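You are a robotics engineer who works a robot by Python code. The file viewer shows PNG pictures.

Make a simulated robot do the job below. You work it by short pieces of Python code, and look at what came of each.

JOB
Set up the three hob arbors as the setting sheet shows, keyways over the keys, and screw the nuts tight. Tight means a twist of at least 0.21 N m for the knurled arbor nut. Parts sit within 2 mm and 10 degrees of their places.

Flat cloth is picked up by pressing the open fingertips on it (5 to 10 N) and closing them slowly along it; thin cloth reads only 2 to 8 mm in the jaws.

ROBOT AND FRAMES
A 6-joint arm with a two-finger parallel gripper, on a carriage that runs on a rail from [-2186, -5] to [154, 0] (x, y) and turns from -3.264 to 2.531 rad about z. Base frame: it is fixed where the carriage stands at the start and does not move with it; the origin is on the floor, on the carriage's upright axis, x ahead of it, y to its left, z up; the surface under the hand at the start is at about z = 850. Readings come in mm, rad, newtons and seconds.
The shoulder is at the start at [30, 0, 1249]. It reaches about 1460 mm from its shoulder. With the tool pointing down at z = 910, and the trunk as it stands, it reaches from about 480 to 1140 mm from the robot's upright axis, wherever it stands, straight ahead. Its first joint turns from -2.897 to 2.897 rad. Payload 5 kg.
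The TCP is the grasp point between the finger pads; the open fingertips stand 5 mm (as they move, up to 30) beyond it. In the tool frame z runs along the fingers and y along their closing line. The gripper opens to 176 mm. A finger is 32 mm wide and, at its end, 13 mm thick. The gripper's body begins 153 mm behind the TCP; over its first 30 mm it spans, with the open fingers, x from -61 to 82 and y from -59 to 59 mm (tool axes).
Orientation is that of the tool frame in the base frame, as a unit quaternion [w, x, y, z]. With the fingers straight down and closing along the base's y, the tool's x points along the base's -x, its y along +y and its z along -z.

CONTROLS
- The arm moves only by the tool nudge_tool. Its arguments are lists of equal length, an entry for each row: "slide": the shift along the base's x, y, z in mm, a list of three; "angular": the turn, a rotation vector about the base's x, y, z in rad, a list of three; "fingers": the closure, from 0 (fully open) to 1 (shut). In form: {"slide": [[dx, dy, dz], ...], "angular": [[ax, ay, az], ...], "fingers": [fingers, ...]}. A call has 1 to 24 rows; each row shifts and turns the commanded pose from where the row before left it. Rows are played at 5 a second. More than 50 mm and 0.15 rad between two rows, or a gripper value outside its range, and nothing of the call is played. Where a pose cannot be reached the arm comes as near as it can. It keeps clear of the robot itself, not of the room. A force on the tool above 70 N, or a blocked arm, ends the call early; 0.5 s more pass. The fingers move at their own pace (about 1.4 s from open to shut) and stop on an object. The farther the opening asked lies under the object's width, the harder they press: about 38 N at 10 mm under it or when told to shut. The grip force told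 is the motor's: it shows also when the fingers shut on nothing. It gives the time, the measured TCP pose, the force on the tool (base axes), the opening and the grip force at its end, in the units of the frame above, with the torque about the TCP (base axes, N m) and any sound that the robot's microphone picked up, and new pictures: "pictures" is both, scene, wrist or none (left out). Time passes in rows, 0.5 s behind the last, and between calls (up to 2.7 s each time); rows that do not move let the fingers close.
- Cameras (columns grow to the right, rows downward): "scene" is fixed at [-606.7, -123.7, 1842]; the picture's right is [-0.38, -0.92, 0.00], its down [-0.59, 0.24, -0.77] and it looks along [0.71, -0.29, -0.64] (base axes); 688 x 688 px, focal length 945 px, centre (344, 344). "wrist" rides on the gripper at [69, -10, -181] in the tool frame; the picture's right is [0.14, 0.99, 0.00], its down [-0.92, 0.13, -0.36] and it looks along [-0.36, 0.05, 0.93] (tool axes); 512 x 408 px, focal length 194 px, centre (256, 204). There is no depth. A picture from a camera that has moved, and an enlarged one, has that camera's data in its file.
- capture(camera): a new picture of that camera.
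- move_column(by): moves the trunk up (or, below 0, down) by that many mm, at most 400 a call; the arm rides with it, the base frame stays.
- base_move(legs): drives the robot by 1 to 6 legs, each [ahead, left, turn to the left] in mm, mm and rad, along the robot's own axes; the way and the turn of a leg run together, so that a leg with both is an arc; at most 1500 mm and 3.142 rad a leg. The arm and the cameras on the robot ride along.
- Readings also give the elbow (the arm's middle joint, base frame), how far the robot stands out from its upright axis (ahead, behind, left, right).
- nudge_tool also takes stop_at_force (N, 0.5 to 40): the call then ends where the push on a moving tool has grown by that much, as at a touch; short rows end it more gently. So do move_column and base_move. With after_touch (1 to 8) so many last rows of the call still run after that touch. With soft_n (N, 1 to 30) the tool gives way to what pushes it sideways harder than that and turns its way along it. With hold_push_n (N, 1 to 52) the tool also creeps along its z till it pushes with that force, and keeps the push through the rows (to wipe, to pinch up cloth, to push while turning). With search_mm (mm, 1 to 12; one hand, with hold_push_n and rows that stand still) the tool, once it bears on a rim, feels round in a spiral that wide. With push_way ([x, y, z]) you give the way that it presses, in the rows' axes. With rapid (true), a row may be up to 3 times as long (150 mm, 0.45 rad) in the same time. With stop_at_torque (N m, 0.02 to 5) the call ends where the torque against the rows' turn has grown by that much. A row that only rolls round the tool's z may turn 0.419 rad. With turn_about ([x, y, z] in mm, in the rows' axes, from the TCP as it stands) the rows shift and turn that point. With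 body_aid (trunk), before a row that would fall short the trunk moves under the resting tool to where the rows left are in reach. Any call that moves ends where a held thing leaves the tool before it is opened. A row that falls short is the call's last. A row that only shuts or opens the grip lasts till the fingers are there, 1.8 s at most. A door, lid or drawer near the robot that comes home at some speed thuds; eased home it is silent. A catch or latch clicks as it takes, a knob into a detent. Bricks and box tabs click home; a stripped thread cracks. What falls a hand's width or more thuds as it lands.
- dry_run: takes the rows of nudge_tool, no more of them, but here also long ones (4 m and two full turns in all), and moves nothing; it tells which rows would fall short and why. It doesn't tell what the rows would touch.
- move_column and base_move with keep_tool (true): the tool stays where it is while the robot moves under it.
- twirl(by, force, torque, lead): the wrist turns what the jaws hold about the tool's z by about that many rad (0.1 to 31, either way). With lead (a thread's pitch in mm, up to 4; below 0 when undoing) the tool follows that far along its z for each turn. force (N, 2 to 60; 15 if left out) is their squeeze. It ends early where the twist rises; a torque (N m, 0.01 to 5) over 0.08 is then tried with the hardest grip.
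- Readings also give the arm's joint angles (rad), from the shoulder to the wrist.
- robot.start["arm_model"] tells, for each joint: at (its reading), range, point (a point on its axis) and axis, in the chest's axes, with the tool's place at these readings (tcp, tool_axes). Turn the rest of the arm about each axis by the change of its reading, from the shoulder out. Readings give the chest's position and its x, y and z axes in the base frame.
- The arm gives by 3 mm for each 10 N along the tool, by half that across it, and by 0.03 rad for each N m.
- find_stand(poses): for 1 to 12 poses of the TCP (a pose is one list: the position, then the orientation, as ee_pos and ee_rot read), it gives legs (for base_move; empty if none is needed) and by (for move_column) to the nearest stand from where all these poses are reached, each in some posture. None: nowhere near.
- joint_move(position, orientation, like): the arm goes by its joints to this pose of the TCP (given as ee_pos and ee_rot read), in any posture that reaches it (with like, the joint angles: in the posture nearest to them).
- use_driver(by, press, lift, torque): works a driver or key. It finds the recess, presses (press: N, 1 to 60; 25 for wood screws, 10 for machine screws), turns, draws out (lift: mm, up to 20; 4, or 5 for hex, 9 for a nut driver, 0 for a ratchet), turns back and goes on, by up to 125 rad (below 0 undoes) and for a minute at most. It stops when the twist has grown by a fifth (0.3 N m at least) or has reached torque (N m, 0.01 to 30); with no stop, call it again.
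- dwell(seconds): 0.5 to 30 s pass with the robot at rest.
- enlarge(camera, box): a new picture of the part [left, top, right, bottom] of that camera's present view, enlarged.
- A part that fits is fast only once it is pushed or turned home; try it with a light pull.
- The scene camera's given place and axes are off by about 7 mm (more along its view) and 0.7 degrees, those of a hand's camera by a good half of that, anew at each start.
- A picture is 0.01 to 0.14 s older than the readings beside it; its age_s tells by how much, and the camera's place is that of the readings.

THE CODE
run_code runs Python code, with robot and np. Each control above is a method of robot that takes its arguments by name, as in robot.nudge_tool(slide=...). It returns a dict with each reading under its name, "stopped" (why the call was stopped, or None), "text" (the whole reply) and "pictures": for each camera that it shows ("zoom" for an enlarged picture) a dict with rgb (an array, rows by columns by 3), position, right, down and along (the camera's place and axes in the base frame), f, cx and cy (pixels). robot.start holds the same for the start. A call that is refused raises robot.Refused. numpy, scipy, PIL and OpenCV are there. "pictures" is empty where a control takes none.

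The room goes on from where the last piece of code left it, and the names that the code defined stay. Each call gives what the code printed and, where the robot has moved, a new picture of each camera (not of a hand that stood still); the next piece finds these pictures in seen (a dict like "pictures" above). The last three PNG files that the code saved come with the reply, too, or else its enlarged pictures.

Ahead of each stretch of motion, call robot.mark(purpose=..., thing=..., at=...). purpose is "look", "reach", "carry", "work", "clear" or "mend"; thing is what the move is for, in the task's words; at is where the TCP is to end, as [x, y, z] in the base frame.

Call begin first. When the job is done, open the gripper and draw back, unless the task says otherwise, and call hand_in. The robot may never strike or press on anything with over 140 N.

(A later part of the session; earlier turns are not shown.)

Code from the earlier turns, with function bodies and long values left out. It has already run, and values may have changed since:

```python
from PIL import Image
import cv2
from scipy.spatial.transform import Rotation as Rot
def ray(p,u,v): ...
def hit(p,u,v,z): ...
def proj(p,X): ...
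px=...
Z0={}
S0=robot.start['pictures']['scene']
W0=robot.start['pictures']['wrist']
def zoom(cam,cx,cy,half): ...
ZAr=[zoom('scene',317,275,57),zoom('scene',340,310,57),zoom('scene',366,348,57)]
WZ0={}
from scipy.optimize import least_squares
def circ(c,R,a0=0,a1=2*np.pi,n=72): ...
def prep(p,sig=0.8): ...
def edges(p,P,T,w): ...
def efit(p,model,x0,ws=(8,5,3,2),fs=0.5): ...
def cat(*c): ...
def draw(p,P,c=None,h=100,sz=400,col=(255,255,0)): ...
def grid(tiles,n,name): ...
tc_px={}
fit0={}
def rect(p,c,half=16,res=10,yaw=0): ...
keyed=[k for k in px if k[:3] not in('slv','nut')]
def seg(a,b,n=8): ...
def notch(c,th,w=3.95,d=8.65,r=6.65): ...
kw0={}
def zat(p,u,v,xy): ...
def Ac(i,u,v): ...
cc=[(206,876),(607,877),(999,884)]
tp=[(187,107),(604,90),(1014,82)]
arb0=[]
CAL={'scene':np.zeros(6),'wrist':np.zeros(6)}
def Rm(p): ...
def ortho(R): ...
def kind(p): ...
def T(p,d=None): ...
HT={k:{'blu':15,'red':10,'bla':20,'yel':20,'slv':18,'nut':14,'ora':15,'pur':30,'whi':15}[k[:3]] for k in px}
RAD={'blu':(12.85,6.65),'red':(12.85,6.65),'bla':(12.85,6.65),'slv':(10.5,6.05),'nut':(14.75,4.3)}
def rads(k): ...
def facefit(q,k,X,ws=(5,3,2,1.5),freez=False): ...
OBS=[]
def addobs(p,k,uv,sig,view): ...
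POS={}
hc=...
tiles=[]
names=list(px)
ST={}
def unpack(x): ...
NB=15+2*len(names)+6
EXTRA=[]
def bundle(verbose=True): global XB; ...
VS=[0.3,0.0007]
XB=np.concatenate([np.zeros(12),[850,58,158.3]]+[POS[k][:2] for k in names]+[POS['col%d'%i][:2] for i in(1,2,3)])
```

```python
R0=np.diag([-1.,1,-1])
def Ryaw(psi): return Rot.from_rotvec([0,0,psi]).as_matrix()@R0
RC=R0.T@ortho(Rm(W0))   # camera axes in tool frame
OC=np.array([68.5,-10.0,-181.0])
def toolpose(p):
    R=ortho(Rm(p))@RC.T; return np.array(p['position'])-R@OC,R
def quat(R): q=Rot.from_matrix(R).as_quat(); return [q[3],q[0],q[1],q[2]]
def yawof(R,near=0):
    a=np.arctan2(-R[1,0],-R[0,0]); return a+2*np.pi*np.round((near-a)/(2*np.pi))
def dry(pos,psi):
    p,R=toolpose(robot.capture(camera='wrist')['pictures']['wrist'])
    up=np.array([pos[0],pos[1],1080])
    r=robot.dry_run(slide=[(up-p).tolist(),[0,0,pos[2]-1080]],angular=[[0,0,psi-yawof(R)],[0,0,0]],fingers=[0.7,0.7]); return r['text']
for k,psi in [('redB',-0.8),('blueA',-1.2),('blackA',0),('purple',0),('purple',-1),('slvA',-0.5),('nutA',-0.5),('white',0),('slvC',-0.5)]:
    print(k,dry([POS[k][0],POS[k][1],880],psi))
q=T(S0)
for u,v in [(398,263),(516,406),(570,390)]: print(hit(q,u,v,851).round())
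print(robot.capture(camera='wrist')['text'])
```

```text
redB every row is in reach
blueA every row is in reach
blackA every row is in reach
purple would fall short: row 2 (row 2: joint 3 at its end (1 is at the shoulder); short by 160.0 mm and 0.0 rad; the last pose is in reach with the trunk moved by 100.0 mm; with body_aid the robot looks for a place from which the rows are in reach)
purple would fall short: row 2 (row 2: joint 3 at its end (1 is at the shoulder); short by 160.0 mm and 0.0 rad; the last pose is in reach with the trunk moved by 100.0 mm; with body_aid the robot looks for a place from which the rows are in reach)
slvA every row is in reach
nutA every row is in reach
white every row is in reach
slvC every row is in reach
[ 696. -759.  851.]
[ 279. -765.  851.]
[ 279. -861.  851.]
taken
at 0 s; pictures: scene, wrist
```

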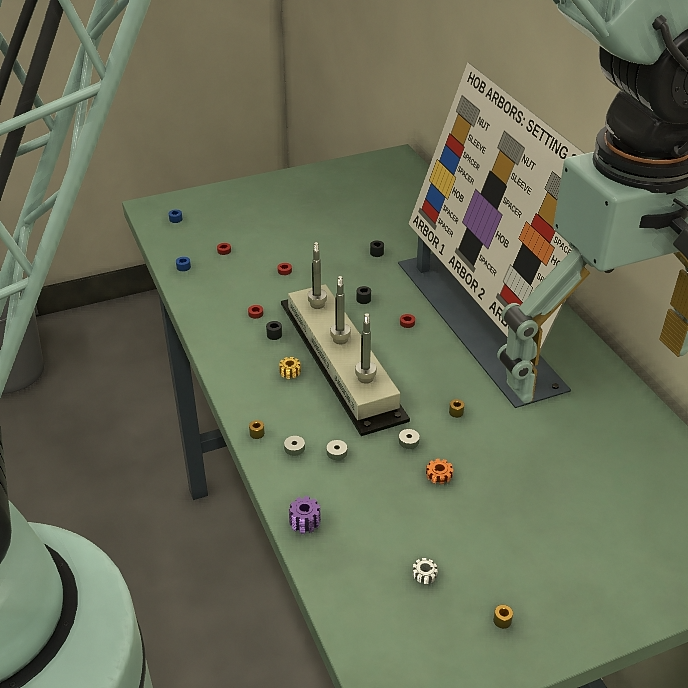

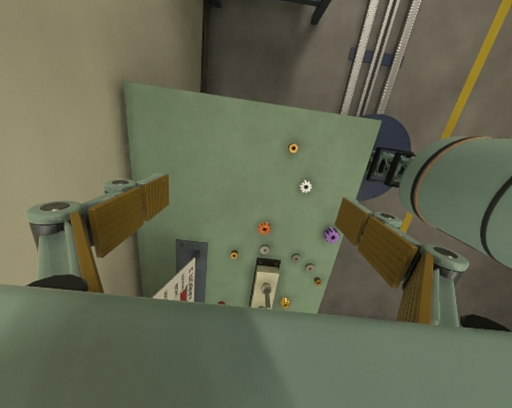

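```python
LOG=[]
STATE={'f':0.0,'psi':0.0}
def now():
    p=robot.capture(camera='wrist')['pictures']['wrist']; pos,R=toolpose(p); return pos,R,p
def clo(w): return float(np.clip(1-w/176.,0,1))
def rounded(pts,rad):
    pts=[np.array(p,float) for p in pts]; out=[pts[0]]
    for i in range(1,len(pts)-1):
        a,b,c=pts[i-1],pts[i],pts[i+1]; la,lc=np.linalg.norm(b-a),np.linalg.norm(c-b)
        if la<1e-6 or lc<1e-6: continue
        r=rad[i-1] if hasattr(rad,'__len__') else rad
        ra,rc=(r if hasattr(r,'__len__') else (r,r))
        ra=min(ra,la*(0.95 if i==1 else 0.5)); rc=min(rc,lc*(0.95 if i==len(pts)-2 else 0.5))
        s,e=b+(a-b)/la*ra,b+(c-b)/lc*rc
        for t in np.linspace(0,1,20): out.append((1-t)**2*s+2*t*(1-t)*b+t*t*e)
    out.append(pts[-1]); return np.array(out)
def plan(p0,R_0,pts,psi,w=None,rad=40,vmax=45,turn=(0,1),fing=(0,1),ramp=2.5,nmin=2):
    C=rounded([p0]+list(pts),rad); s=np.concatenate([[0],np.cumsum(np.linalg.norm(np.diff(C,axis=0),axis=1))]); L=s[-1]
    psi0=yawof(R_0,STATE['psi']); tilt=Rot.from_matrix(Ryaw(psi0)@R_0.T).as_rotvec()
    f0=STATE['f']; f1=f0 if w is None else clo(w)
    for n in range(nmin,80):
        t=(np.arange(n)+0.5); v=np.minimum(1,np.minimum(t,n-t)/ramp); u=np.concatenate([[0],np.cumsum(v)])/v.sum()
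        P=np.stack([np.interp(u*L,s,C[:,i]) for i in range(3)],1)
        a=np.clip((u-turn[0])/(turn[1]-turn[0]),0,1)
        if np.linalg.norm(np.diff(P,axis=0),axis=1).max()<=vmax and np.abs(np.diff(a)).max()*abs(psi-psi0)<=0.145: break
    ang=[np.array([0,0,d*(psi-psi0)]) for d in np.diff(a)]
    Rs=[Rot.from_rotvec([0,0,aa*(psi-psi0)])*Rot.from_rotvec(tilt*uu) for aa,uu in zip(a,u)]
    ang=[(Rs[i+1]*Rs[i].inv()).as_rotvec() for i in range(n)]
    F=f0+(f1-f0)*np.clip((u[1:]-fing[0])/(fing[1]-fing[0]),0,1)
    return np.diff(P,axis=0),np.array(ang),F,P
def play(sl,an,F,**kw):
    for i in range(0,len(sl),24):
        r=robot.nudge_tool(slide=np.round(sl[i:i+24],3).tolist(),angular=np.round(an[i:i+24],6).tolist(),fingers=[float(x) for x in F[i:i+24]],**kw)
        STATE['f']=float(F[i:i+24][-1])
        if r['stopped']: break
    pos,R,p=now(); STATE['psi']=yawof(R,STATE['psi']+np.sum(np.array(an)[:,2]))
    LOG.append((r,pos,R)); return r
def show(r,tag=''):
    pos,R=LOG[-1][1:]
    print(tag,'t',r['clock'],'pos',pos.round(2),'ee',r['ee_pos'],'psi %.2f'%np.degrees(STATE['psi']),'tilt',(R[:2,2]*1000).round(1),'F',r['ft_force'],'M',r['moment'],'w',r['gripper_width'],'g',r['finger_force'],'stop',r['stopped'],[ (k,r[k]) for k in r if 'sound' in k or 'heard' in k])
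def go(pts,psi,w=None,kw={},**k):
    pos,R,p=now(); sl,an,F,P=plan(pos,R,pts,psi,w,**k); r=play(sl,an,F,**kw); show(r,'go[%d]'%len(sl)); return r
GONE=set()
def look(view,keys=None,ws=(6,4,2,1.5),name='a.png',add=True,maxd=700):
    pos,R,p=now(); q=T(p); tiles=[]; out={}
    for k in (keys or list(POS)):
        if k in GONE: continue
        X=POS[k]; c=proj(q,X); dist=np.linalg.norm(X-q['position'])
        if (X-q['position'])@q['along']<50 or dist>maxd or not(15<c[0]<497 and 15<c[1]<283+c[0]*0.09): continue
        z=zoom('wrist',c[0],c[1],42); zq=T(z)
        Xf,sc,e,o,P=facefit(zq,k,X,ws=ws)
        good=abs(sc-1)<(0.06 if k[:3]!='tip' else 0.12) and e<0.45 and o>0.6
        rr=max(rads(k))*z['f']/dist
        t=draw(zq,P,h=int(max(25,rr*1.7)),sz=240); cv2.putText(t,k+(' ok' if good else ' X'),(3,15),0,0.5,(255,255,255),1); tiles.append(t)
        out[k]=(z,Xf,good); print(k,(Xf-X)[:2].round(2),round(sc,3),round(e,2),round(o,2),good)
        if good and add: addobs(z,k,proj(zq,Xf),0.8 if k[:3]=='col' else 0.4,view)
    if tiles: grid(tiles,6,name)
    return out
robot.mark(purpose='reach',thing='red spacer for arbor 1',at=[754,-559,882])
r=go([[430,-590,1110]],np.radians(-28),w=100)
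print(r['text'])
L1=look('w1',ws=(10,6,3,2,1.5),add=False)
```

```text
go[13] t 3.6 pos [ 428.39 -587.42 1109.12] ee [429.0, -590.7, 1109.3] psi -27.91 tilt [1.6 3.4] F [1.1, -0.9, 0.6] M [0.04, 0.06, 0.01] w 99.4 g 0.1 stop None []
clock: 3.6
ee_pos: [429.0, -590.7, 1109.3]
ee_rot: [0.0, 0.242, 0.97, 0.002]
ft_force: [1.1, -0.9, 0.6]
moment: [0.04, 0.06, 0.01]
gripper_width: 99.4
finger_force: 0.1
joint angles: [0.977, 0.552, 0.0, 1.904, 0.005, 0.684, -0.496]
elbow: [241.5, -314.4, 1779.7]
joints allow a turn about the tool's z of: [3.491, -2.443]
trunk travel left (down, up): [-216.0, 134.0]
robot x, y, heading: [0.2, -1.3, -0.002]
stands out: [497.0, 2416.0, 324.0, 665.0]
chest position: [-0.1, 0.4, 1249.3]
chest axes: [[1.0, 0.0, 0.0], [0.0, 1.0, 0.0003], [0.0, -0.0003, 1.0]]
blueB [-1.24  0.33] 0.549 0.49 0.31 False
redA [-4.71 -0.18] 1.011 0.19 0.58 False
redB [-4.32  0.14] 1.008 0.23 0.95 True
redC [0.48 2.48] 1.024 0.5 0.26 False
redD [-3.65  0.76] 1.015 0.24 0.99 True
blackA [-4.78  0.67] 1.002 0.24 0.91 True
blackB [-3.93  0.55] 1.005 0.24 0.88 True
blackC [-2.05  0.64] 0.983 0.42 0.24 False
yellow [-3.16  0.11] 0.958 0.26 0.72 True
slvA [-2.32  0.26] 0.999 0.22 1.0 True
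slvB [-2.74  1.02] 0.998 0.24 1.0 True
nutA [-2.21  0.4 ] 1.004 0.4 0.97 True
nutB [-2.21  0.53] 1.004 0.42 0.96 True
nutC [-2.37  0.77] 1.002 0.27 1.0 True
orange [-2.17  0.7 ] 0.991 0.2 0.76 True
col1 [-4.06  0.82] 1.014 0.03 0.75 True
tip1 [10.55  0.46] 3.99 0.06 0.08 False
col2 [-3.45  0.88] 1.018 0.24 0.77 True
tip2 [-0.81 -0.3 ] 0.0 0.11 0.77 False
col3 [-3.14  0.72] 1.004 0.25 1.0 True
tip3 [-2.66  0.75] 1.144 0.14 0.58 False
at 4 s; pictures: scene, wrist, a.png
```

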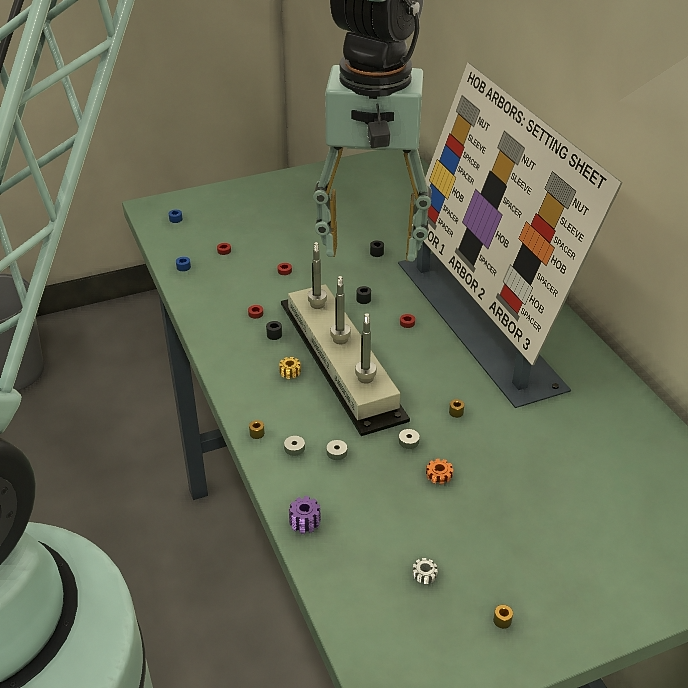

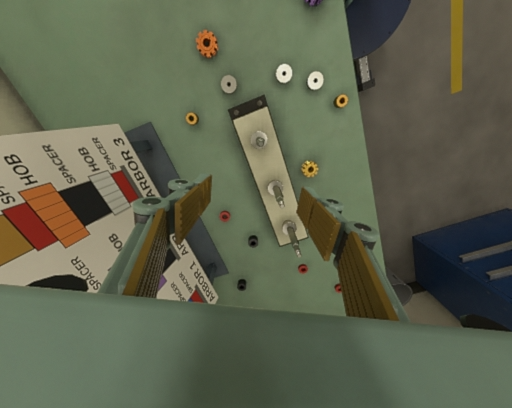

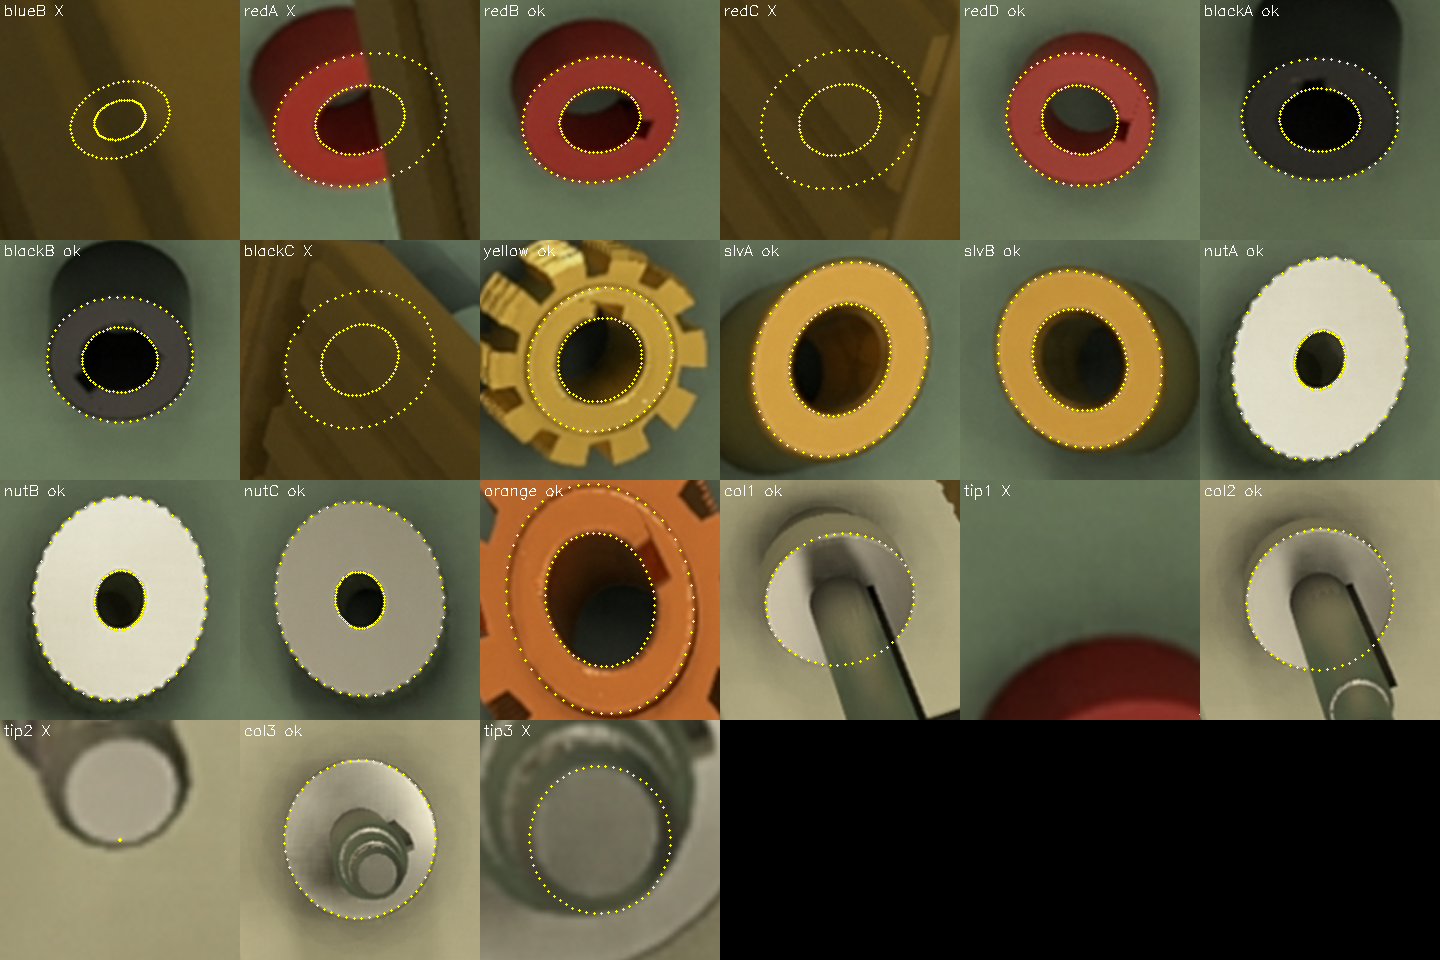

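```python
for k,(z,Xf,good) in L1.items():
    if good: addobs(z,k,proj(T(z),Xf),0.8 if k[:3]=='col' else 0.4,'w1')
VS=[1.0,0.002]
bundle()
L1=look('w1',keys=['tip1','tip2','tip3'],ws=(2.5,2,1.5))
bundle()
pos,R,p=now(); print(p['position'],p['right'],p['down'],p['along'],pos)
AM=robot.start['arm_model']
def fk(r):
    q=r['joint angles']; M=np.eye(4)
    for i in range(7):
        ax=np.array(AM['axis'][i]); 
        if not ax.any(): continue
        Rr=Rot.from_rotvec(ax/np.linalg.norm(ax)*(q[i]-AM['at'][i])).as_matrix(); pt=np.array(AM['point'][i]); A=np.eye(4);A[:3,:3]=Rr;A[:3,3]=pt-Rr@pt; M=M@A
    return M[:3,:3]@AM['tcp']+M[:3,3]+r['chest position'], M[:3,:3]@R0
print(fk(r)); print(R)
g=zoom('scene',540,220,140); Image.fromarray(g['rgb']).save('b.png')
```

```text
scene [-1.72 -2.13 10.71] [ 0.379 -0.222 -0.126] wrist [ 0.36 -0.64 -2.42] [0.339 0.512 0.071] z [848.13  61.84 161.56] sd [2.39 2.29 2.67] [0.097 0.117 0.163] [2.46 0.29 0.54]
s0 25 rms 0.29 
w0 11 rms 0.59 [-0.21 -0.01 -0.3   1.23  1.35 -0.25]
w1 14 rms 0.38 [ 0.06  0.    0.51 -0.46 -0.17  0.4 ]
{'tip1': [582.95, -558.86, 1009.68], 'tip2': [482.8, -559.54, 1009.68], 'tip3': [382.75, -560.26, 1009.68]} [2.73 2.97 2.6  2.82 2.52 2.7 ]
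tip1 [-0.62 -0.09] 1.008 0.04 0.98 True
tip2 [-0.37 -0.08] 1.001 0.05 1.0 True
tip3 [-0.11 -0.04] 1.016 0.01 1.0 True
scene [-1.69 -1.97 10.98] [ 0.389 -0.215 -0.119] wrist [ 0.43 -0.69 -2.46] [0.33  0.482 0.074] z [848.18  61.81 161.5 ] sd [2.39 2.29 2.68] [0.095 0.107 0.163] [2.45 0.28 0.53]
s0 25 rms 0.3 
w0 11 rms 0.59 [-0.23 -0.03 -0.33  1.42  1.44 -0.29]
w1 17 rms 0.36 [ 0.08  0.02  0.55 -0.66 -0.17  0.43]
{'tip1': [582.92, -559.13, 1009.68], 'tip2': [482.78, -559.8, 1009.68], 'tip3': [382.76, -560.5, 1009.68]} [2.7  2.94 2.58 2.8  2.5  2.68]
[ 362.9 -564.8 1290.1] [0.3401 0.9404 0.0037] [ 0.8755 -0.3182  0.3635] [ 0.343  -0.1204 -0.9316] [ 428.3931686  -587.41707176 1109.12386088]
(array([ 429.1327836 , -589.30223336, 1110.16247687]), array([[-8.84733372e-01,  4.66084033e-01,  3.54045218e-03],
       [ 4.66088444e-01,  8.84737994e-01,  4.93597420e-04],
       [-2.90231468e-03,  2.08686596e-03, -9.99993611e-01]]))
[[-8.83644913e-01  4.68155147e-01  1.55768281e-03]
 [ 4.68157689e-01  8.83638399e-01  3.39970120e-03]
 [ 2.15159270e-04  3.73336986e-03 -9.99993008e-01]]
at 4 s; pictures: a.png, b.png
```

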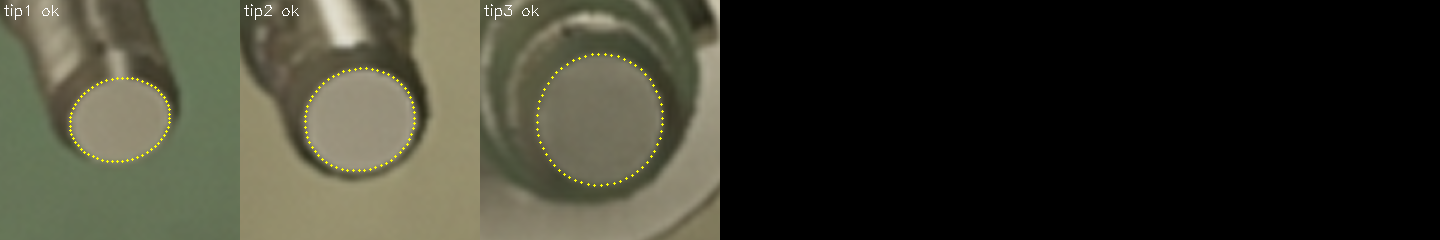

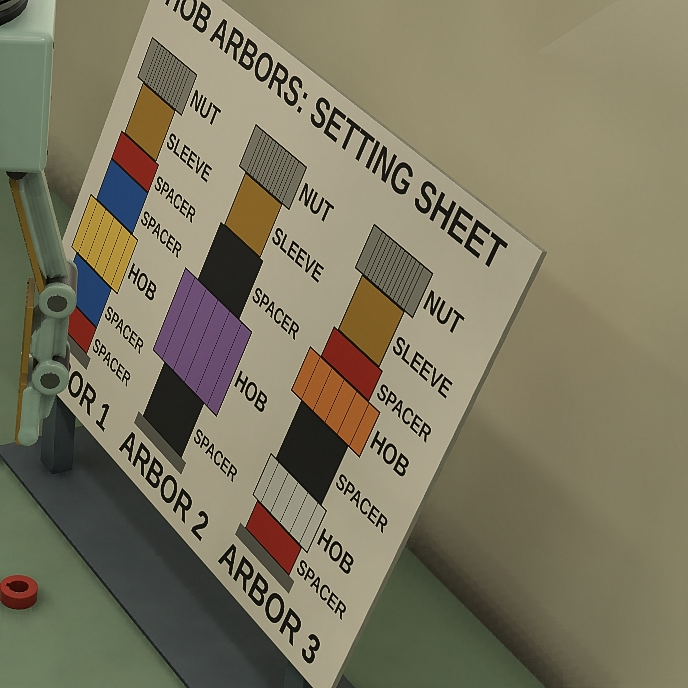

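```python
X=POS['redB']
r=go([[X[0],X[1],1085],[X[0],X[1],925]],np.radians(-50),w=46,rad=[(110,110)],turn=(0,0.85),fing=(0,0.8))
L2=look('w2',ws=(9,6,3,2,1.5),add=False,keys=[k for k in POS if k[:3]!='tip'])
pos,R,p=now(); print(fk(r)[0])
zs=zoom('scene',*proj(T(S0),pos-[0,0,35]),57); zw=zoom('wrist',256,215,60)
Image.fromarray(cv2.resize(zs['rgb'],None,fx=2,fy=2,interpolation=cv2.INTER_CUBIC)).save('b.png')
Image.fromarray(cv2.resize(zw['rgb'],None,fx=2.5,fy=2.5,interpolation=cv2.INTER_CUBIC)).save('c.png')
```

```text
go[13] t 6.7 pos [ 750.8  -560.02  925.13] ee [751.3, -560.2, 927.0] psi -49.88 tilt [-3.8 -4.9] F [-0.3, -0.1, -0.9] M [0.02, -0.07, -0.04] w 46.4 g 0.0 stop None []
blueA [ 1.08 -2.28] 1.004 0.27 0.92 True
blueB [ 1.43 -2.46] 1.005 0.23 0.94 True
redA [ 1.4  -2.12] 1.006 0.02 0.94 True
redB [ 1.64 -1.81] 1.011 0.25 0.91 True
redC [ 2.05 -2.1 ] 1.006 0.26 0.88 True
redD [ 2.28 -1.25] 1.003 0.23 0.92 True
blackA [0.48 0.44] 0.933 0.26 0.15 False
blackB [ 1.78 -1.43] 1.001 0.24 0.87 True
col1 [ 2.19 -1.5 ] 1.001 0.22 0.8 True
[ 749.86116243 -561.06579796  925.89108551]
at 7 s; pictures: scene, wrist, a.png, b.png, c.png
```

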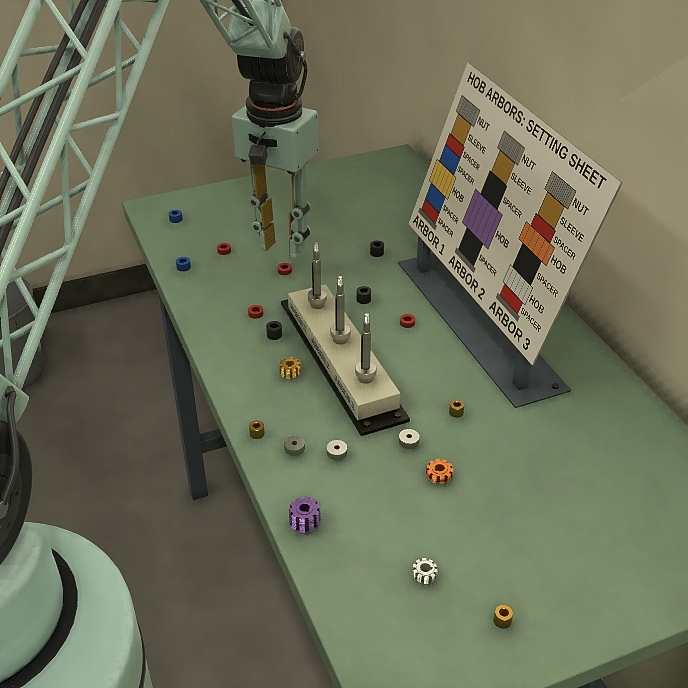

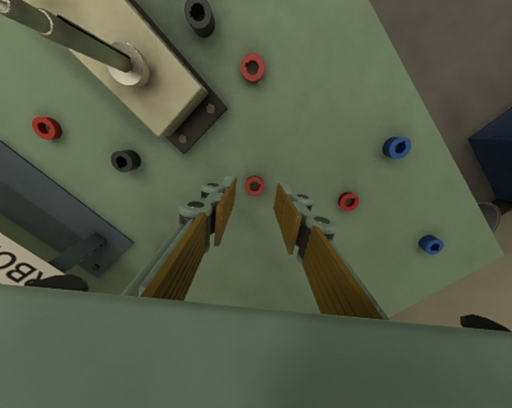

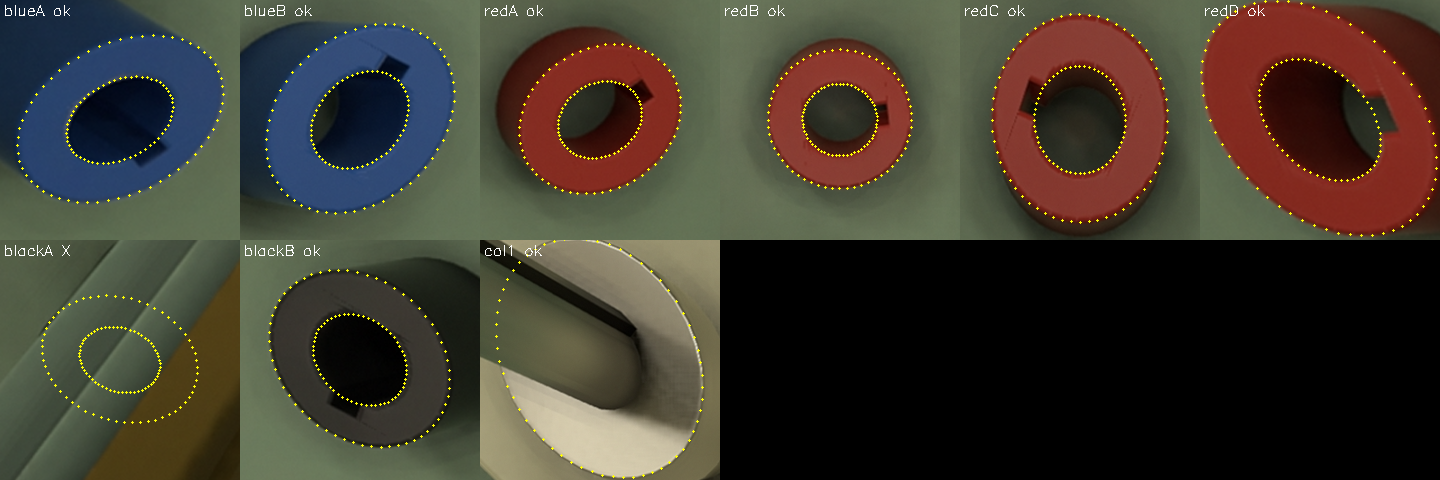

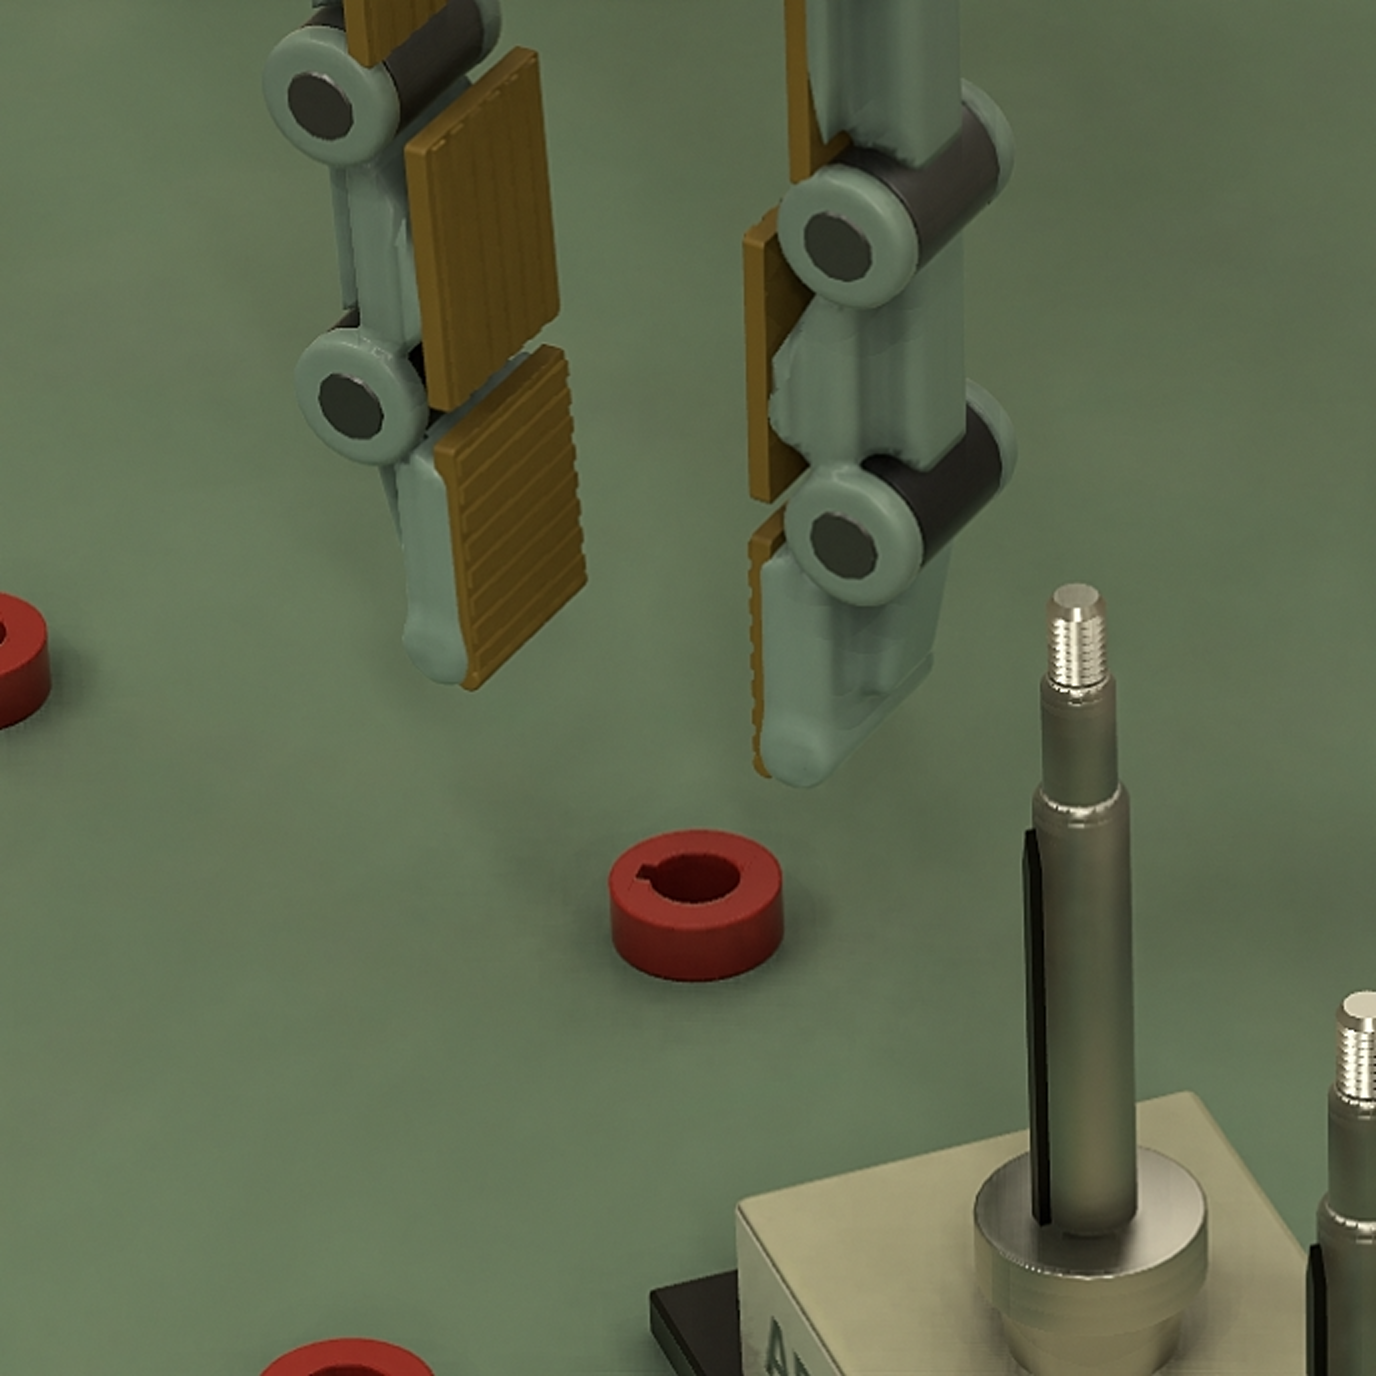

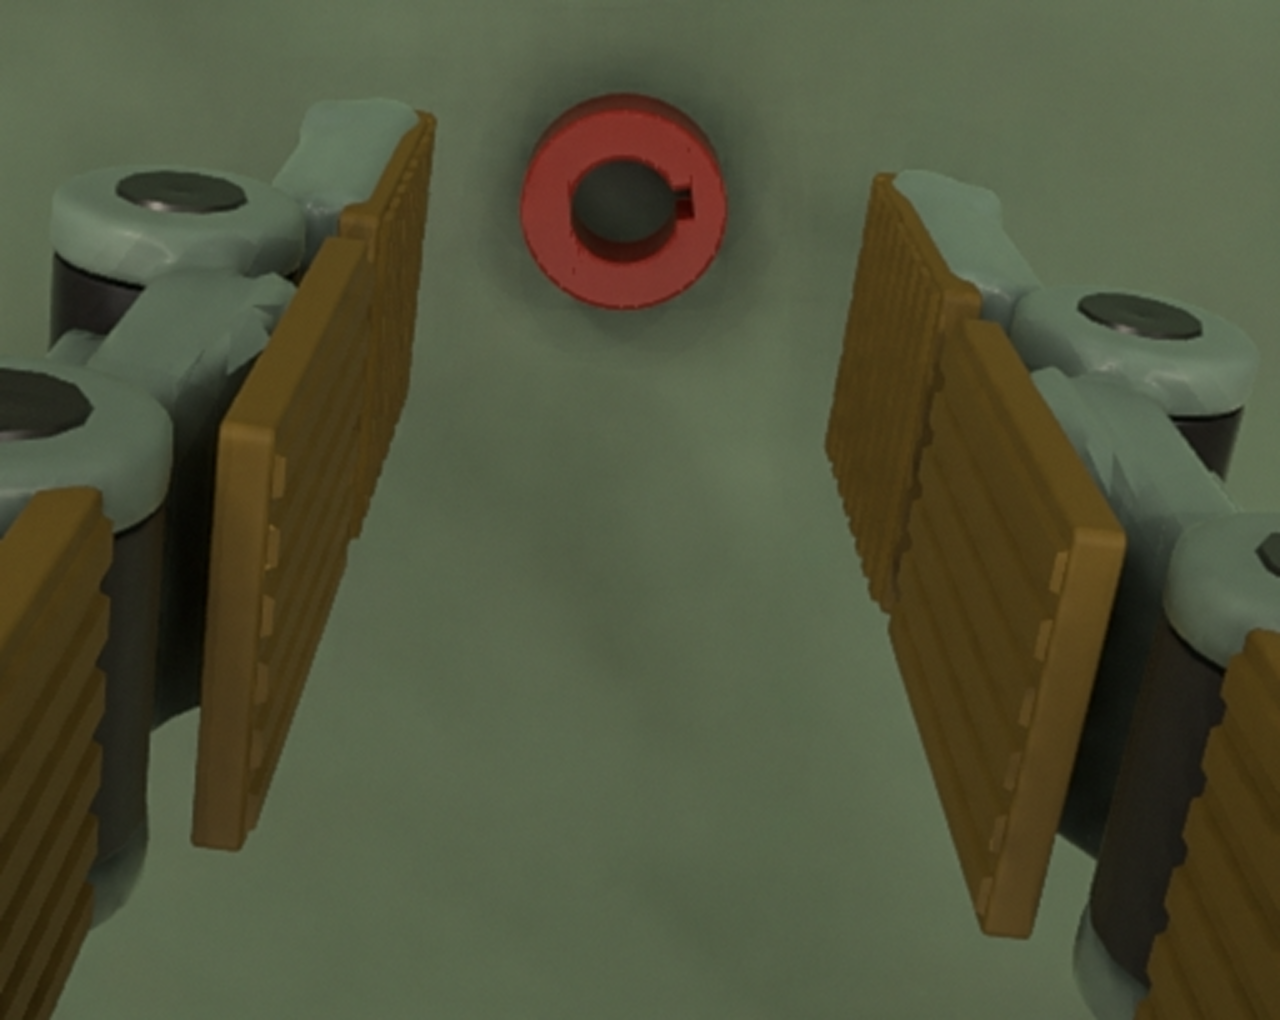

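```python
for k,(z,Xf,good) in L2.items():
    if good: addobs(z,k,proj(T(z),Xf),0.9 if k[:3]=='col' else 0.5,'w2')
bundle()
def TV(p,view):
    q=T(p); v=ST['V'][view]; Rv=Rot.from_rotvec(v[3:]).as_matrix()
    q.update(position=q['position']+v[:3],right=Rv@q['right'],down=Rv@q['down'],along=Rv@q['along']); return q
def tri(rays):
    A=np.zeros((3,3));b=np.zeros(3)
    for o,d in rays: M=np.eye(3)-np.outer(d,d); A+=M; b+=M@o
    X=np.linalg.solve(A,b); return X,[np.linalg.norm(np.cross(X-o,d)).round(2) for o,d in rays]
qs=T(zs); qw=TV(zw,'w2'); v=ST['V']['w2']
Rv=Rot.from_rotvec(v[3:]).as_matrix(); Rt=Rv@R; pt=np.array(p['position'])+v[:3]-Rt@OC
for nm,a,b in [('+y near',(476,689),(874,177)),('+y far',(588,581),(826,446)),('-y near',(756,772),(436,117)),('+y pin',(351,406),(1140,316)),('-y pin',(844,545),(181,191))]:
    X,e=tri([(qs['position'],ray(qs,a[0]/2,a[1]/2)),(qw['position'],ray(qw,b[0]/2.5,b[1]/2.5))])
    print(nm,X.round(2),e,'tool',(Rt.T@(X-pt)).round(2))
print(pt,POS['redB'],Rt.T@(POS['redB']-pt))
```

```text
scene [-1.97 -2.23 10.8 ] [ 0.387 -0.151 -0.065] wrist [-0.59 -0.71 -2.75] [0.384 0.466 0.139] z [847.88  61.85 161.61] sd [2.15 2.16 2.64] [0.08  0.09  0.141] [2.42 0.18 0.4 ]
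s0 25 rms 0.33 
w0 11 rms 0.58 [-0.37  0.06 -0.43  1.57  0.94 -0.47]
w1 17 rms 0.37 [ 0.56 -0.42  0.21 -1.16 -1.01  0.13]
w2 8 rms 0.23 [-0.33  0.33  0.43  1.08  0.98  0.3 ]
{'tip1': [583.04, -560.8, 1009.49], 'tip2': [482.86, -561.34, 1009.49], 'tip3': [382.79, -561.9, 1009.49]} [2.15 2.37 2.14 2.29 2.16 2.24]
+y near [ 756.77 -530.5   895.  ] [np.float64(0.3), np.float64(0.3)] tool [17.98 23.81 30.32]
+y far [ 776.62 -554.41  895.9 ] [np.float64(0.15), np.float64(0.15)] tool [-13.09  23.55  29.42]
-y near [ 720.94 -561.12  894.81] [np.float64(0.07), np.float64(0.07)] tool [ 17.67 -23.32  30.8 ]
+y pin [ 769.08 -517.65  939.98] [np.float64(0.03), np.float64(0.03)] tool [ 19.88  41.22 -14.77]
-y pin [ 706.29 -571.01  940.54] [np.float64(0.1), np.float64(0.1)] tool [ 19.56 -41.18 -14.83]
[ 750.31156172 -559.47746127  925.46280847] [ 749.46828061 -560.30495447  857.88209418] [-0.10046708 -0.76557391 67.58663044]
at 7 s; pictures: none, as the robot has not moved
```

```python
OC=np.array([68.8,-10.0,-181.0])
Xpad=pt+Rt@np.array([2.4,0.1,30.2]); PADC=Rm(qw).T@(Xpad-qw['position']); print(PADC)
def padtool(dw): return OC+RC@(dw[:3]+Rot.from_rotvec(dw[3:]).as_matrix()@PADC)
EXTRA[:]=[lambda ds,dw,P,x:(padtool(dw)-[0,0,29.9])/np.array([0.4,0.4,0.6])]
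bundle(); print(padtool(CAL['wrist']))
def truepose(p,view):
    pos,R=toolpose(p); v=ST['V'][view]; Rv=Rot.from_rotvec(v[3:]).as_matrix(); Rt=Rv@R
    return np.array(p['position'])+v[:3]-Rt@OC,Rt
pt,Rt=truepose(p,'w2'); print(pt,Rt[:2,2]*1e3,toolpose(p)[0],POS['redB'])
```

```text
[ -0.49358588 -12.20660592 223.90580963]
scene [-3.44 -4.17 14.03] [ 0.389 -0.077 -0.003] wrist [-0.92  1.74 -2.05] [0.372 0.427 0.225] z [848.54  61.79 161.43] sd [0.51 0.52 0.56] [0.08  0.084 0.121] [1.08 0.15 0.29]
s0 25 rms 0.33 
w0 11 rms 0.6 [-0.45 -0.13 -0.56  1.4   1.17 -0.55]
w1 17 rms 0.37 [ 0.42 -0.4   0.13 -1.02 -0.87  0.09]
w2 8 rms 0.22 [-0.19  0.49  0.55  1.22  0.99  0.24]
{'tip1': [584.92, -562.34, 1009.97], 'tip2': [484.85, -562.71, 1009.97], 'tip3': [384.9, -563.09, 1009.97]} [0.87 0.85 0.8  0.79 0.77 0.77]
[ 7.74711412e-02 -6.28933984e-03  2.99495811e+01]
[ 750.63883512 -559.52332573  925.57849999] [-4.78285908 -3.66289695] [ 750.99724673 -560.24751242  925.13159377] [ 751.15216494 -562.13171877  858.54160457]
at 7 s; pictures: none, as the robot has not moved
```

```python
ZT=lambda: XB[12]
def grip(w,n=1):
    r=play(np.zeros((n,3)),np.zeros((n,3)),[clo(w)]*n); show(r,'grip'); return r
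X=POS['redB']; err=pt-toolpose(p)[0]
robot.mark(purpose='reach',thing='red spacer for arbor 1',at=[round(X[0]),round(X[1]),881])
r=go([np.array([X[0],X[1],ZT()+32.3])-err],STATE['psi'],vmax=16,ramp=1.5)
zs=zoom('scene',*proj(T(S0),X+[0,0,20]),57); zw=zoom('wrist',256,200,42)
Image.fromarray(zs['rgb']).save('a.png')
r=grip(15)
zs2=zoom('scene',*proj(T(S0),X+[0,0,20]),57); zw2=zoom('wrist',256,200,42)
Image.fromarray(np.hstack([zs['rgb'],zs2['rgb']])).save('a.png')
Image.fromarray(cv2.resize(np.hstack([zw['rgb'],zw2['rgb']]),None,fx=1.5,fy=1.5,interpolation=cv2.INTER_CUBIC)).save('b.png')
```

```text
go[5] t 8.0 pos [ 750.12 -563.14  880.98] ee [749.2, -565.0, 881.0] psi -49.95 tilt [-3.4  5.4] F [0.3, -0.3, 0.2] M [0.07, 0.03, -0.02] w 46.4 g 0.0 stop None []
grip t 8.7 pos [ 750.03 -563.06  881.19] ee [749.2, -564.9, 881.2] psi -49.95 tilt [-3.3  5.3] F [0.0, -0.3, 0.0] M [0.0, 0.02, -0.01] w 26.0 g 36.3 stop None []
at 9 s; pictures: scene, wrist, a.png, b.png
```

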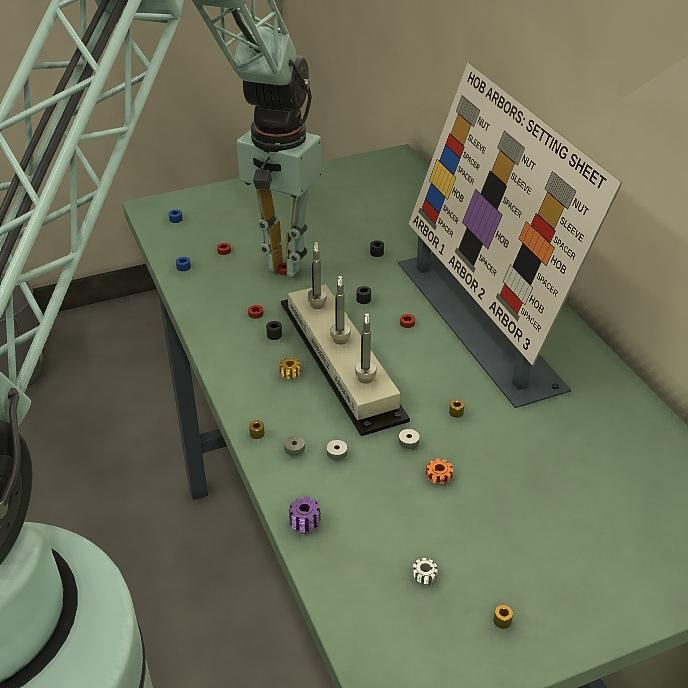

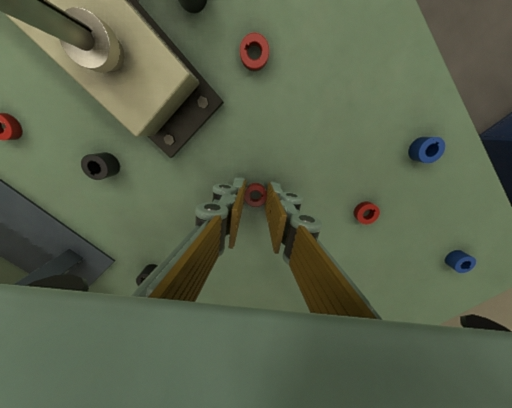

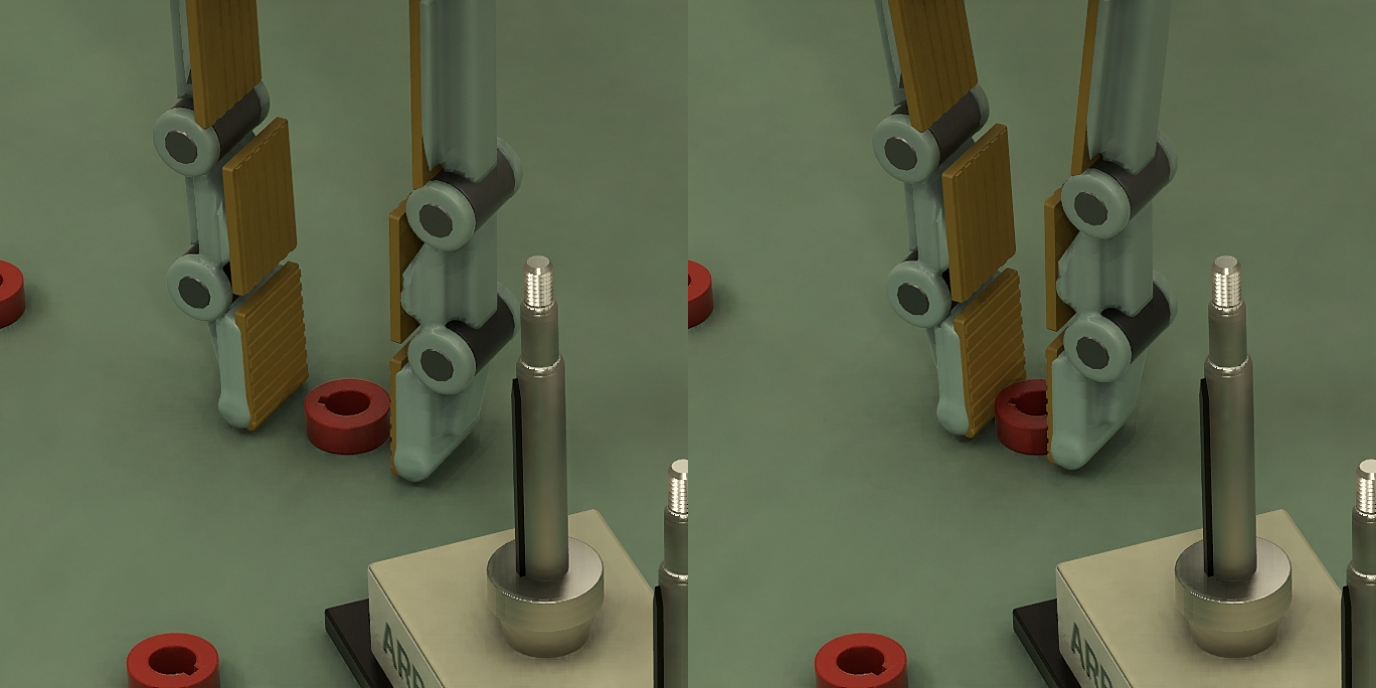

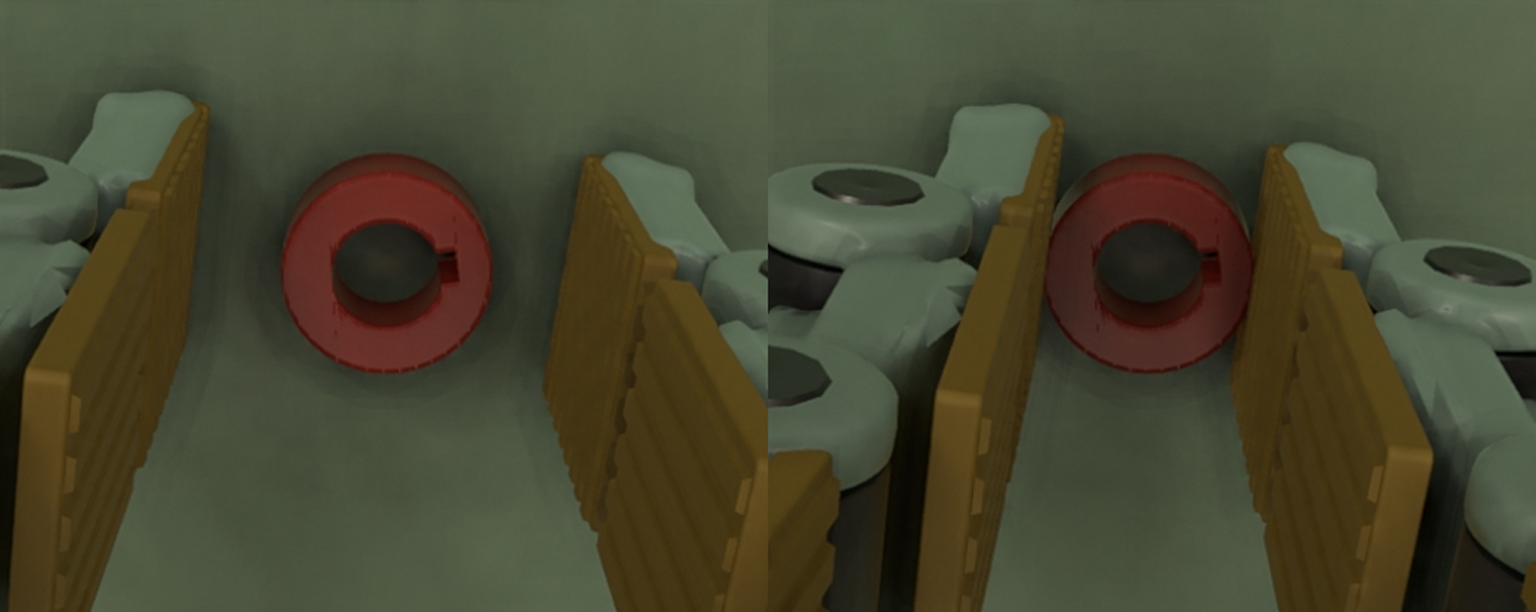

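```python
def coarse(q,P,Tn,rng):
    g=prep(q)
    if '_d' not in q: q['_d']=[(cv2.Sobel(c,cv2.CV_64F,1,0,ksize=3)/8,cv2.Sobel(c,cv2.CV_64F,0,1,ksize=3)/8) for c in g]
    uv=proj(q,P); t=proj(q,P+Tn*0.1)-uv; t/=np.linalg.norm(t,axis=1)[:,None]; nr=np.stack([t[:,1],-t[:,0]],1)
    o=np.arange(-rng,rng+1); ox,oy=np.meshgrid(o,o)
    U=np.clip(np.round(uv[:,0]-0.5)[:,None,None]+ox,0,g[0].shape[1]-1).astype(int); V=np.clip(np.round(uv[:,1]-0.5)[:,None,None]+oy,0,g[0].shape[0]-1).astype(int)
    m=np.sqrt(sum((dx[V,U]*nr[:,0,None,None]+dy[V,U]*nr[:,1,None,None])**2 for dx,dy in q['_d']))
    sc=np.minimum(m,6).mean(0); i=np.unravel_index(sc.argmax(),sc.shape); return np.array([ox[i],oy[i]]),sc[i]
def findface(q,k,X,mm=3.0):
    dist=np.linalg.norm(X-q['position']); rng=int(mm*q['f']/((X-q['position'])@q['along']))+1
    P,Tn=cat(*[circ(X,r,n=60) for r in rads(k)]); d,s=coarse(q,P,Tn,rng)
    X1=hit(q,*(proj(q,X)+d),X[2]); return facefit(q,k,X1,ws=(3,2,1.5))
def resect(p,obs):
    q=T(p); R=Rm(q)
    def res(v):
        Rr=Rot.from_rotvec(v[3:]).as_matrix()@R; r=[]
        for k,n,sig in obs:
            c=Rr.T@(POS[k]-q['position']-v[:3]); r+=list((c[:2]/c[2]-n)/sig)
        return np.concatenate([r,v[:3]/1.0,v[3:]/0.002])
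    s=least_squares(res,np.zeros(6),x_scale=[1,1,1,.002,.002,.002]); s=least_squares(res,s.x,loss='cauchy',f_scale=1.5,x_scale=[1,1,1,.002,.002,.002])
    return s.x,s.fun[:-6].reshape(-1,2)
NV=[3]
def locate(name=None,skip=(),add=True,maxd=560,verbose=True):
    view='w%03d'%NV[0]; NV[0]+=1
    pos,R,p=now(); q=T(p); tiles=[]; obs=[]; keep=[]
    for k in POS:
        if k in GONE or k in skip: continue
        X=POS[k]; c=proj(q,X); dist=np.linalg.norm(X-q['position'])
        if (X-q['position'])@q['along']<50 or dist>maxd or not(20<c[0]<492 and 20<c[1]<280+c[0]*0.09): continue
        z=zoom('wrist',c[0],c[1],42); zq=T(z)
        try: Xf,sc,e,o,P=findface(zq,k,X,2.5)
        except Exception as ex: continue
        good=abs(sc-1)<({'tip':0.05}.get(k[:3],0.025 if k[:3] not in('yel','ora','pur','whi') else 0.055)) and e<0.45 and o>0.68
        if name:
            rr=max(rads(k))*z['f']/dist; t=draw(zq,P,h=int(max(25,rr*1.8)),sz=200); cv2.putText(t,k+(' ok' if good else ' X'),(3,15),0,0.5,(255,255,255),1); tiles.append(t)
        if good:
            uv=proj(zq,Xf); sig=0.9 if k[:3]=='col' else 0.5
            obs.append((k,np.array([(uv[0]-z['cx'])/z['f'],(uv[1]-z['cy'])/z['f']]),sig/z['f'])); keep.append((z,k,uv,sig))
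    v,r=resect(p,obs); ST['V'][view]=v
    if add:
        for (z,k,uv,sig),rr in zip(keep,r):
            if np.abs(rr).max()<4: addobs(z,k,uv,sig,view)
    if name and tiles: grid(tiles,7,name)
    pt,Rt=truepose(p,view)
    if verbose: print(view,[o[0] for o in obs],'res',np.abs(r).max(1).round(1) if len(r) else '','V',(v*[1,1,1,1e3,1e3,1e3]).round(2),'true',pt.round(2),(Rt[:2,2]*1e3).round(1))
    return dict(view=view,p=p,pt=pt,Rt=Rt,pos=pos,R=R,n=len(obs))
def toolcam(z):
    d=CAL['wrist']; R2=RC@Rot.from_rotvec(d[3:]).as_matrix()
    q=dict(z); q.update(position=R0@(OC+RC@d[:3]),right=R0@R2[:,0],down=R0@R2[:,1],along=R0@R2[:,2]); return q   # frame: TCP origin, axes as base at yaw 0
def inhand(k,ztop,kw=None,guess=(0,0)):
    z=zoom('wrist',256,196,42); q=toolcam(z)
    Xf,sc,e,o,P=findface(q,k,np.array([guess[0],guess[1],ztop]),4.0); th=None
    if kw is not None:
        best=None
        for d in np.radians(np.arange(-15,15.1,1.5)):
            Pn,Tn=notch(Xf,kw+d,3.8,8.7); s=coarse(q,Pn,Tn,0)[1]
            if best is None or s>best[0]: best=(s,kw+d)
        def model(y): return notch(Xf,y[0],y[1],y[2])
        y,e2,o2=efit(q,model,[best[1],3.8,8.7],ws=(2.5,2,1.5)); th=y[0]; P=np.vstack([P[::3],model(y)[0]])
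        print('keyway in hand %.1f (expected %.1f)'%(np.degrees(th),np.degrees(kw)),y[1:].round(2),round(e2,2),round(o2,2))
    print('in hand',Xf.round(2),'scale',round(sc,4),round(e,2),round(o,2))
    return Xf,th,draw(q,P,c=proj(q,Xf),h=120,sz=600)
def kwworld(k):
    # keyway angle in the calibrated frame
    x=fit0[k]; c=np.array([x[0],x[1],850+x[2]]); e=np.array([np.cos(kw0[k]),np.sin(kw0[k]),0]); q=T(Z0[k])
    a=hit(q,*proj(Z0[k],c),POS[k][2]); b=hit(q,*proj(Z0[k],c+8*e),POS[k][2]); return np.arctan2(b[1]-a[1],b[0]-a[0])
def wrap(a): return (a+np.pi)%(2*np.pi)-np.pi
GONE.add('redB')
L=locate('a.png'); bundle()
pt,Rt=truepose(L['p'],L['view']); ztop=POS['redB'][2]-pt[2]; print('ztop',ztop)
Xh,th,t=inhand('redB',ztop,wrap(kwworld('redB')-yawof(Rt))); Image.fromarray(t).save('b.png')
print({k:round(np.degrees(kwworld(k)),1) for k in keyed})
```

```text
w003 ['blueA', 'blueB', 'redA', 'redC', 'blackB', 'col1'] res [0.3 0.3 0.1 0.2 0.2 0.1] V [-0.16  0.66  0.05  0.27 -0.8   1.57] true [ 750.09 -562.27  881.26] [-2.5  5.6]
scene [-3.74 -4.21 14.09] [ 0.389 -0.058  0.014] wrist [-0.97  1.71 -2.06] [0.364 0.438 0.233] z [848.52  61.8  161.43] sd [0.48 0.5  0.56] [0.071 0.073 0.109] [0.93 0.14 0.25]
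s0 25 rms 0.34 
w0 11 rms 0.59 [-0.46 -0.11 -0.58  1.26  1.28 -0.9 ]
w003 6 rms 0.09 [-0.08  0.37  0.04  0.18 -0.55  1.16]
w1 17 rms 0.37 [ 0.44 -0.53  0.11 -1.19 -0.69 -0.29]
w2 8 rms 0.2 [-0.12  0.2   0.54  1.1   1.21 -0.16]
{'tip1': [584.91, -562.61, 1009.95], 'tip2': [484.84, -562.93, 1009.95], 'tip3': [384.89, -563.27, 1009.95]} [0.72 0.7  0.69 0.69 0.69 0.71]
ztop -22.727647244354785
keyway in hand 105.6 (expected 105.8) [2.62 8.77] 0.05 0.63
in hand [  0.77   0.17 -22.73] scale 1.0131 0.25 0.78
{'blueA': np.float64(6.0), 'blueB': np.float64(115.6), 'redA': np.float64(87.6), 'redB': np.float64(55.9), 'redC': np.float64(-152.8), 'redD': np.float64(53.5), 'blackA': np.float64(169.7), 'blackB': np.float64(-72.4), 'blackC': np.float64(-120.5), 'yellow': np.float64(155.9), 'orange': np.float64(100.3), 'purple': np.float64(-166.4), 'white': np.float64(-121.3)}
at 9 s; pictures: a.png, b.png
```

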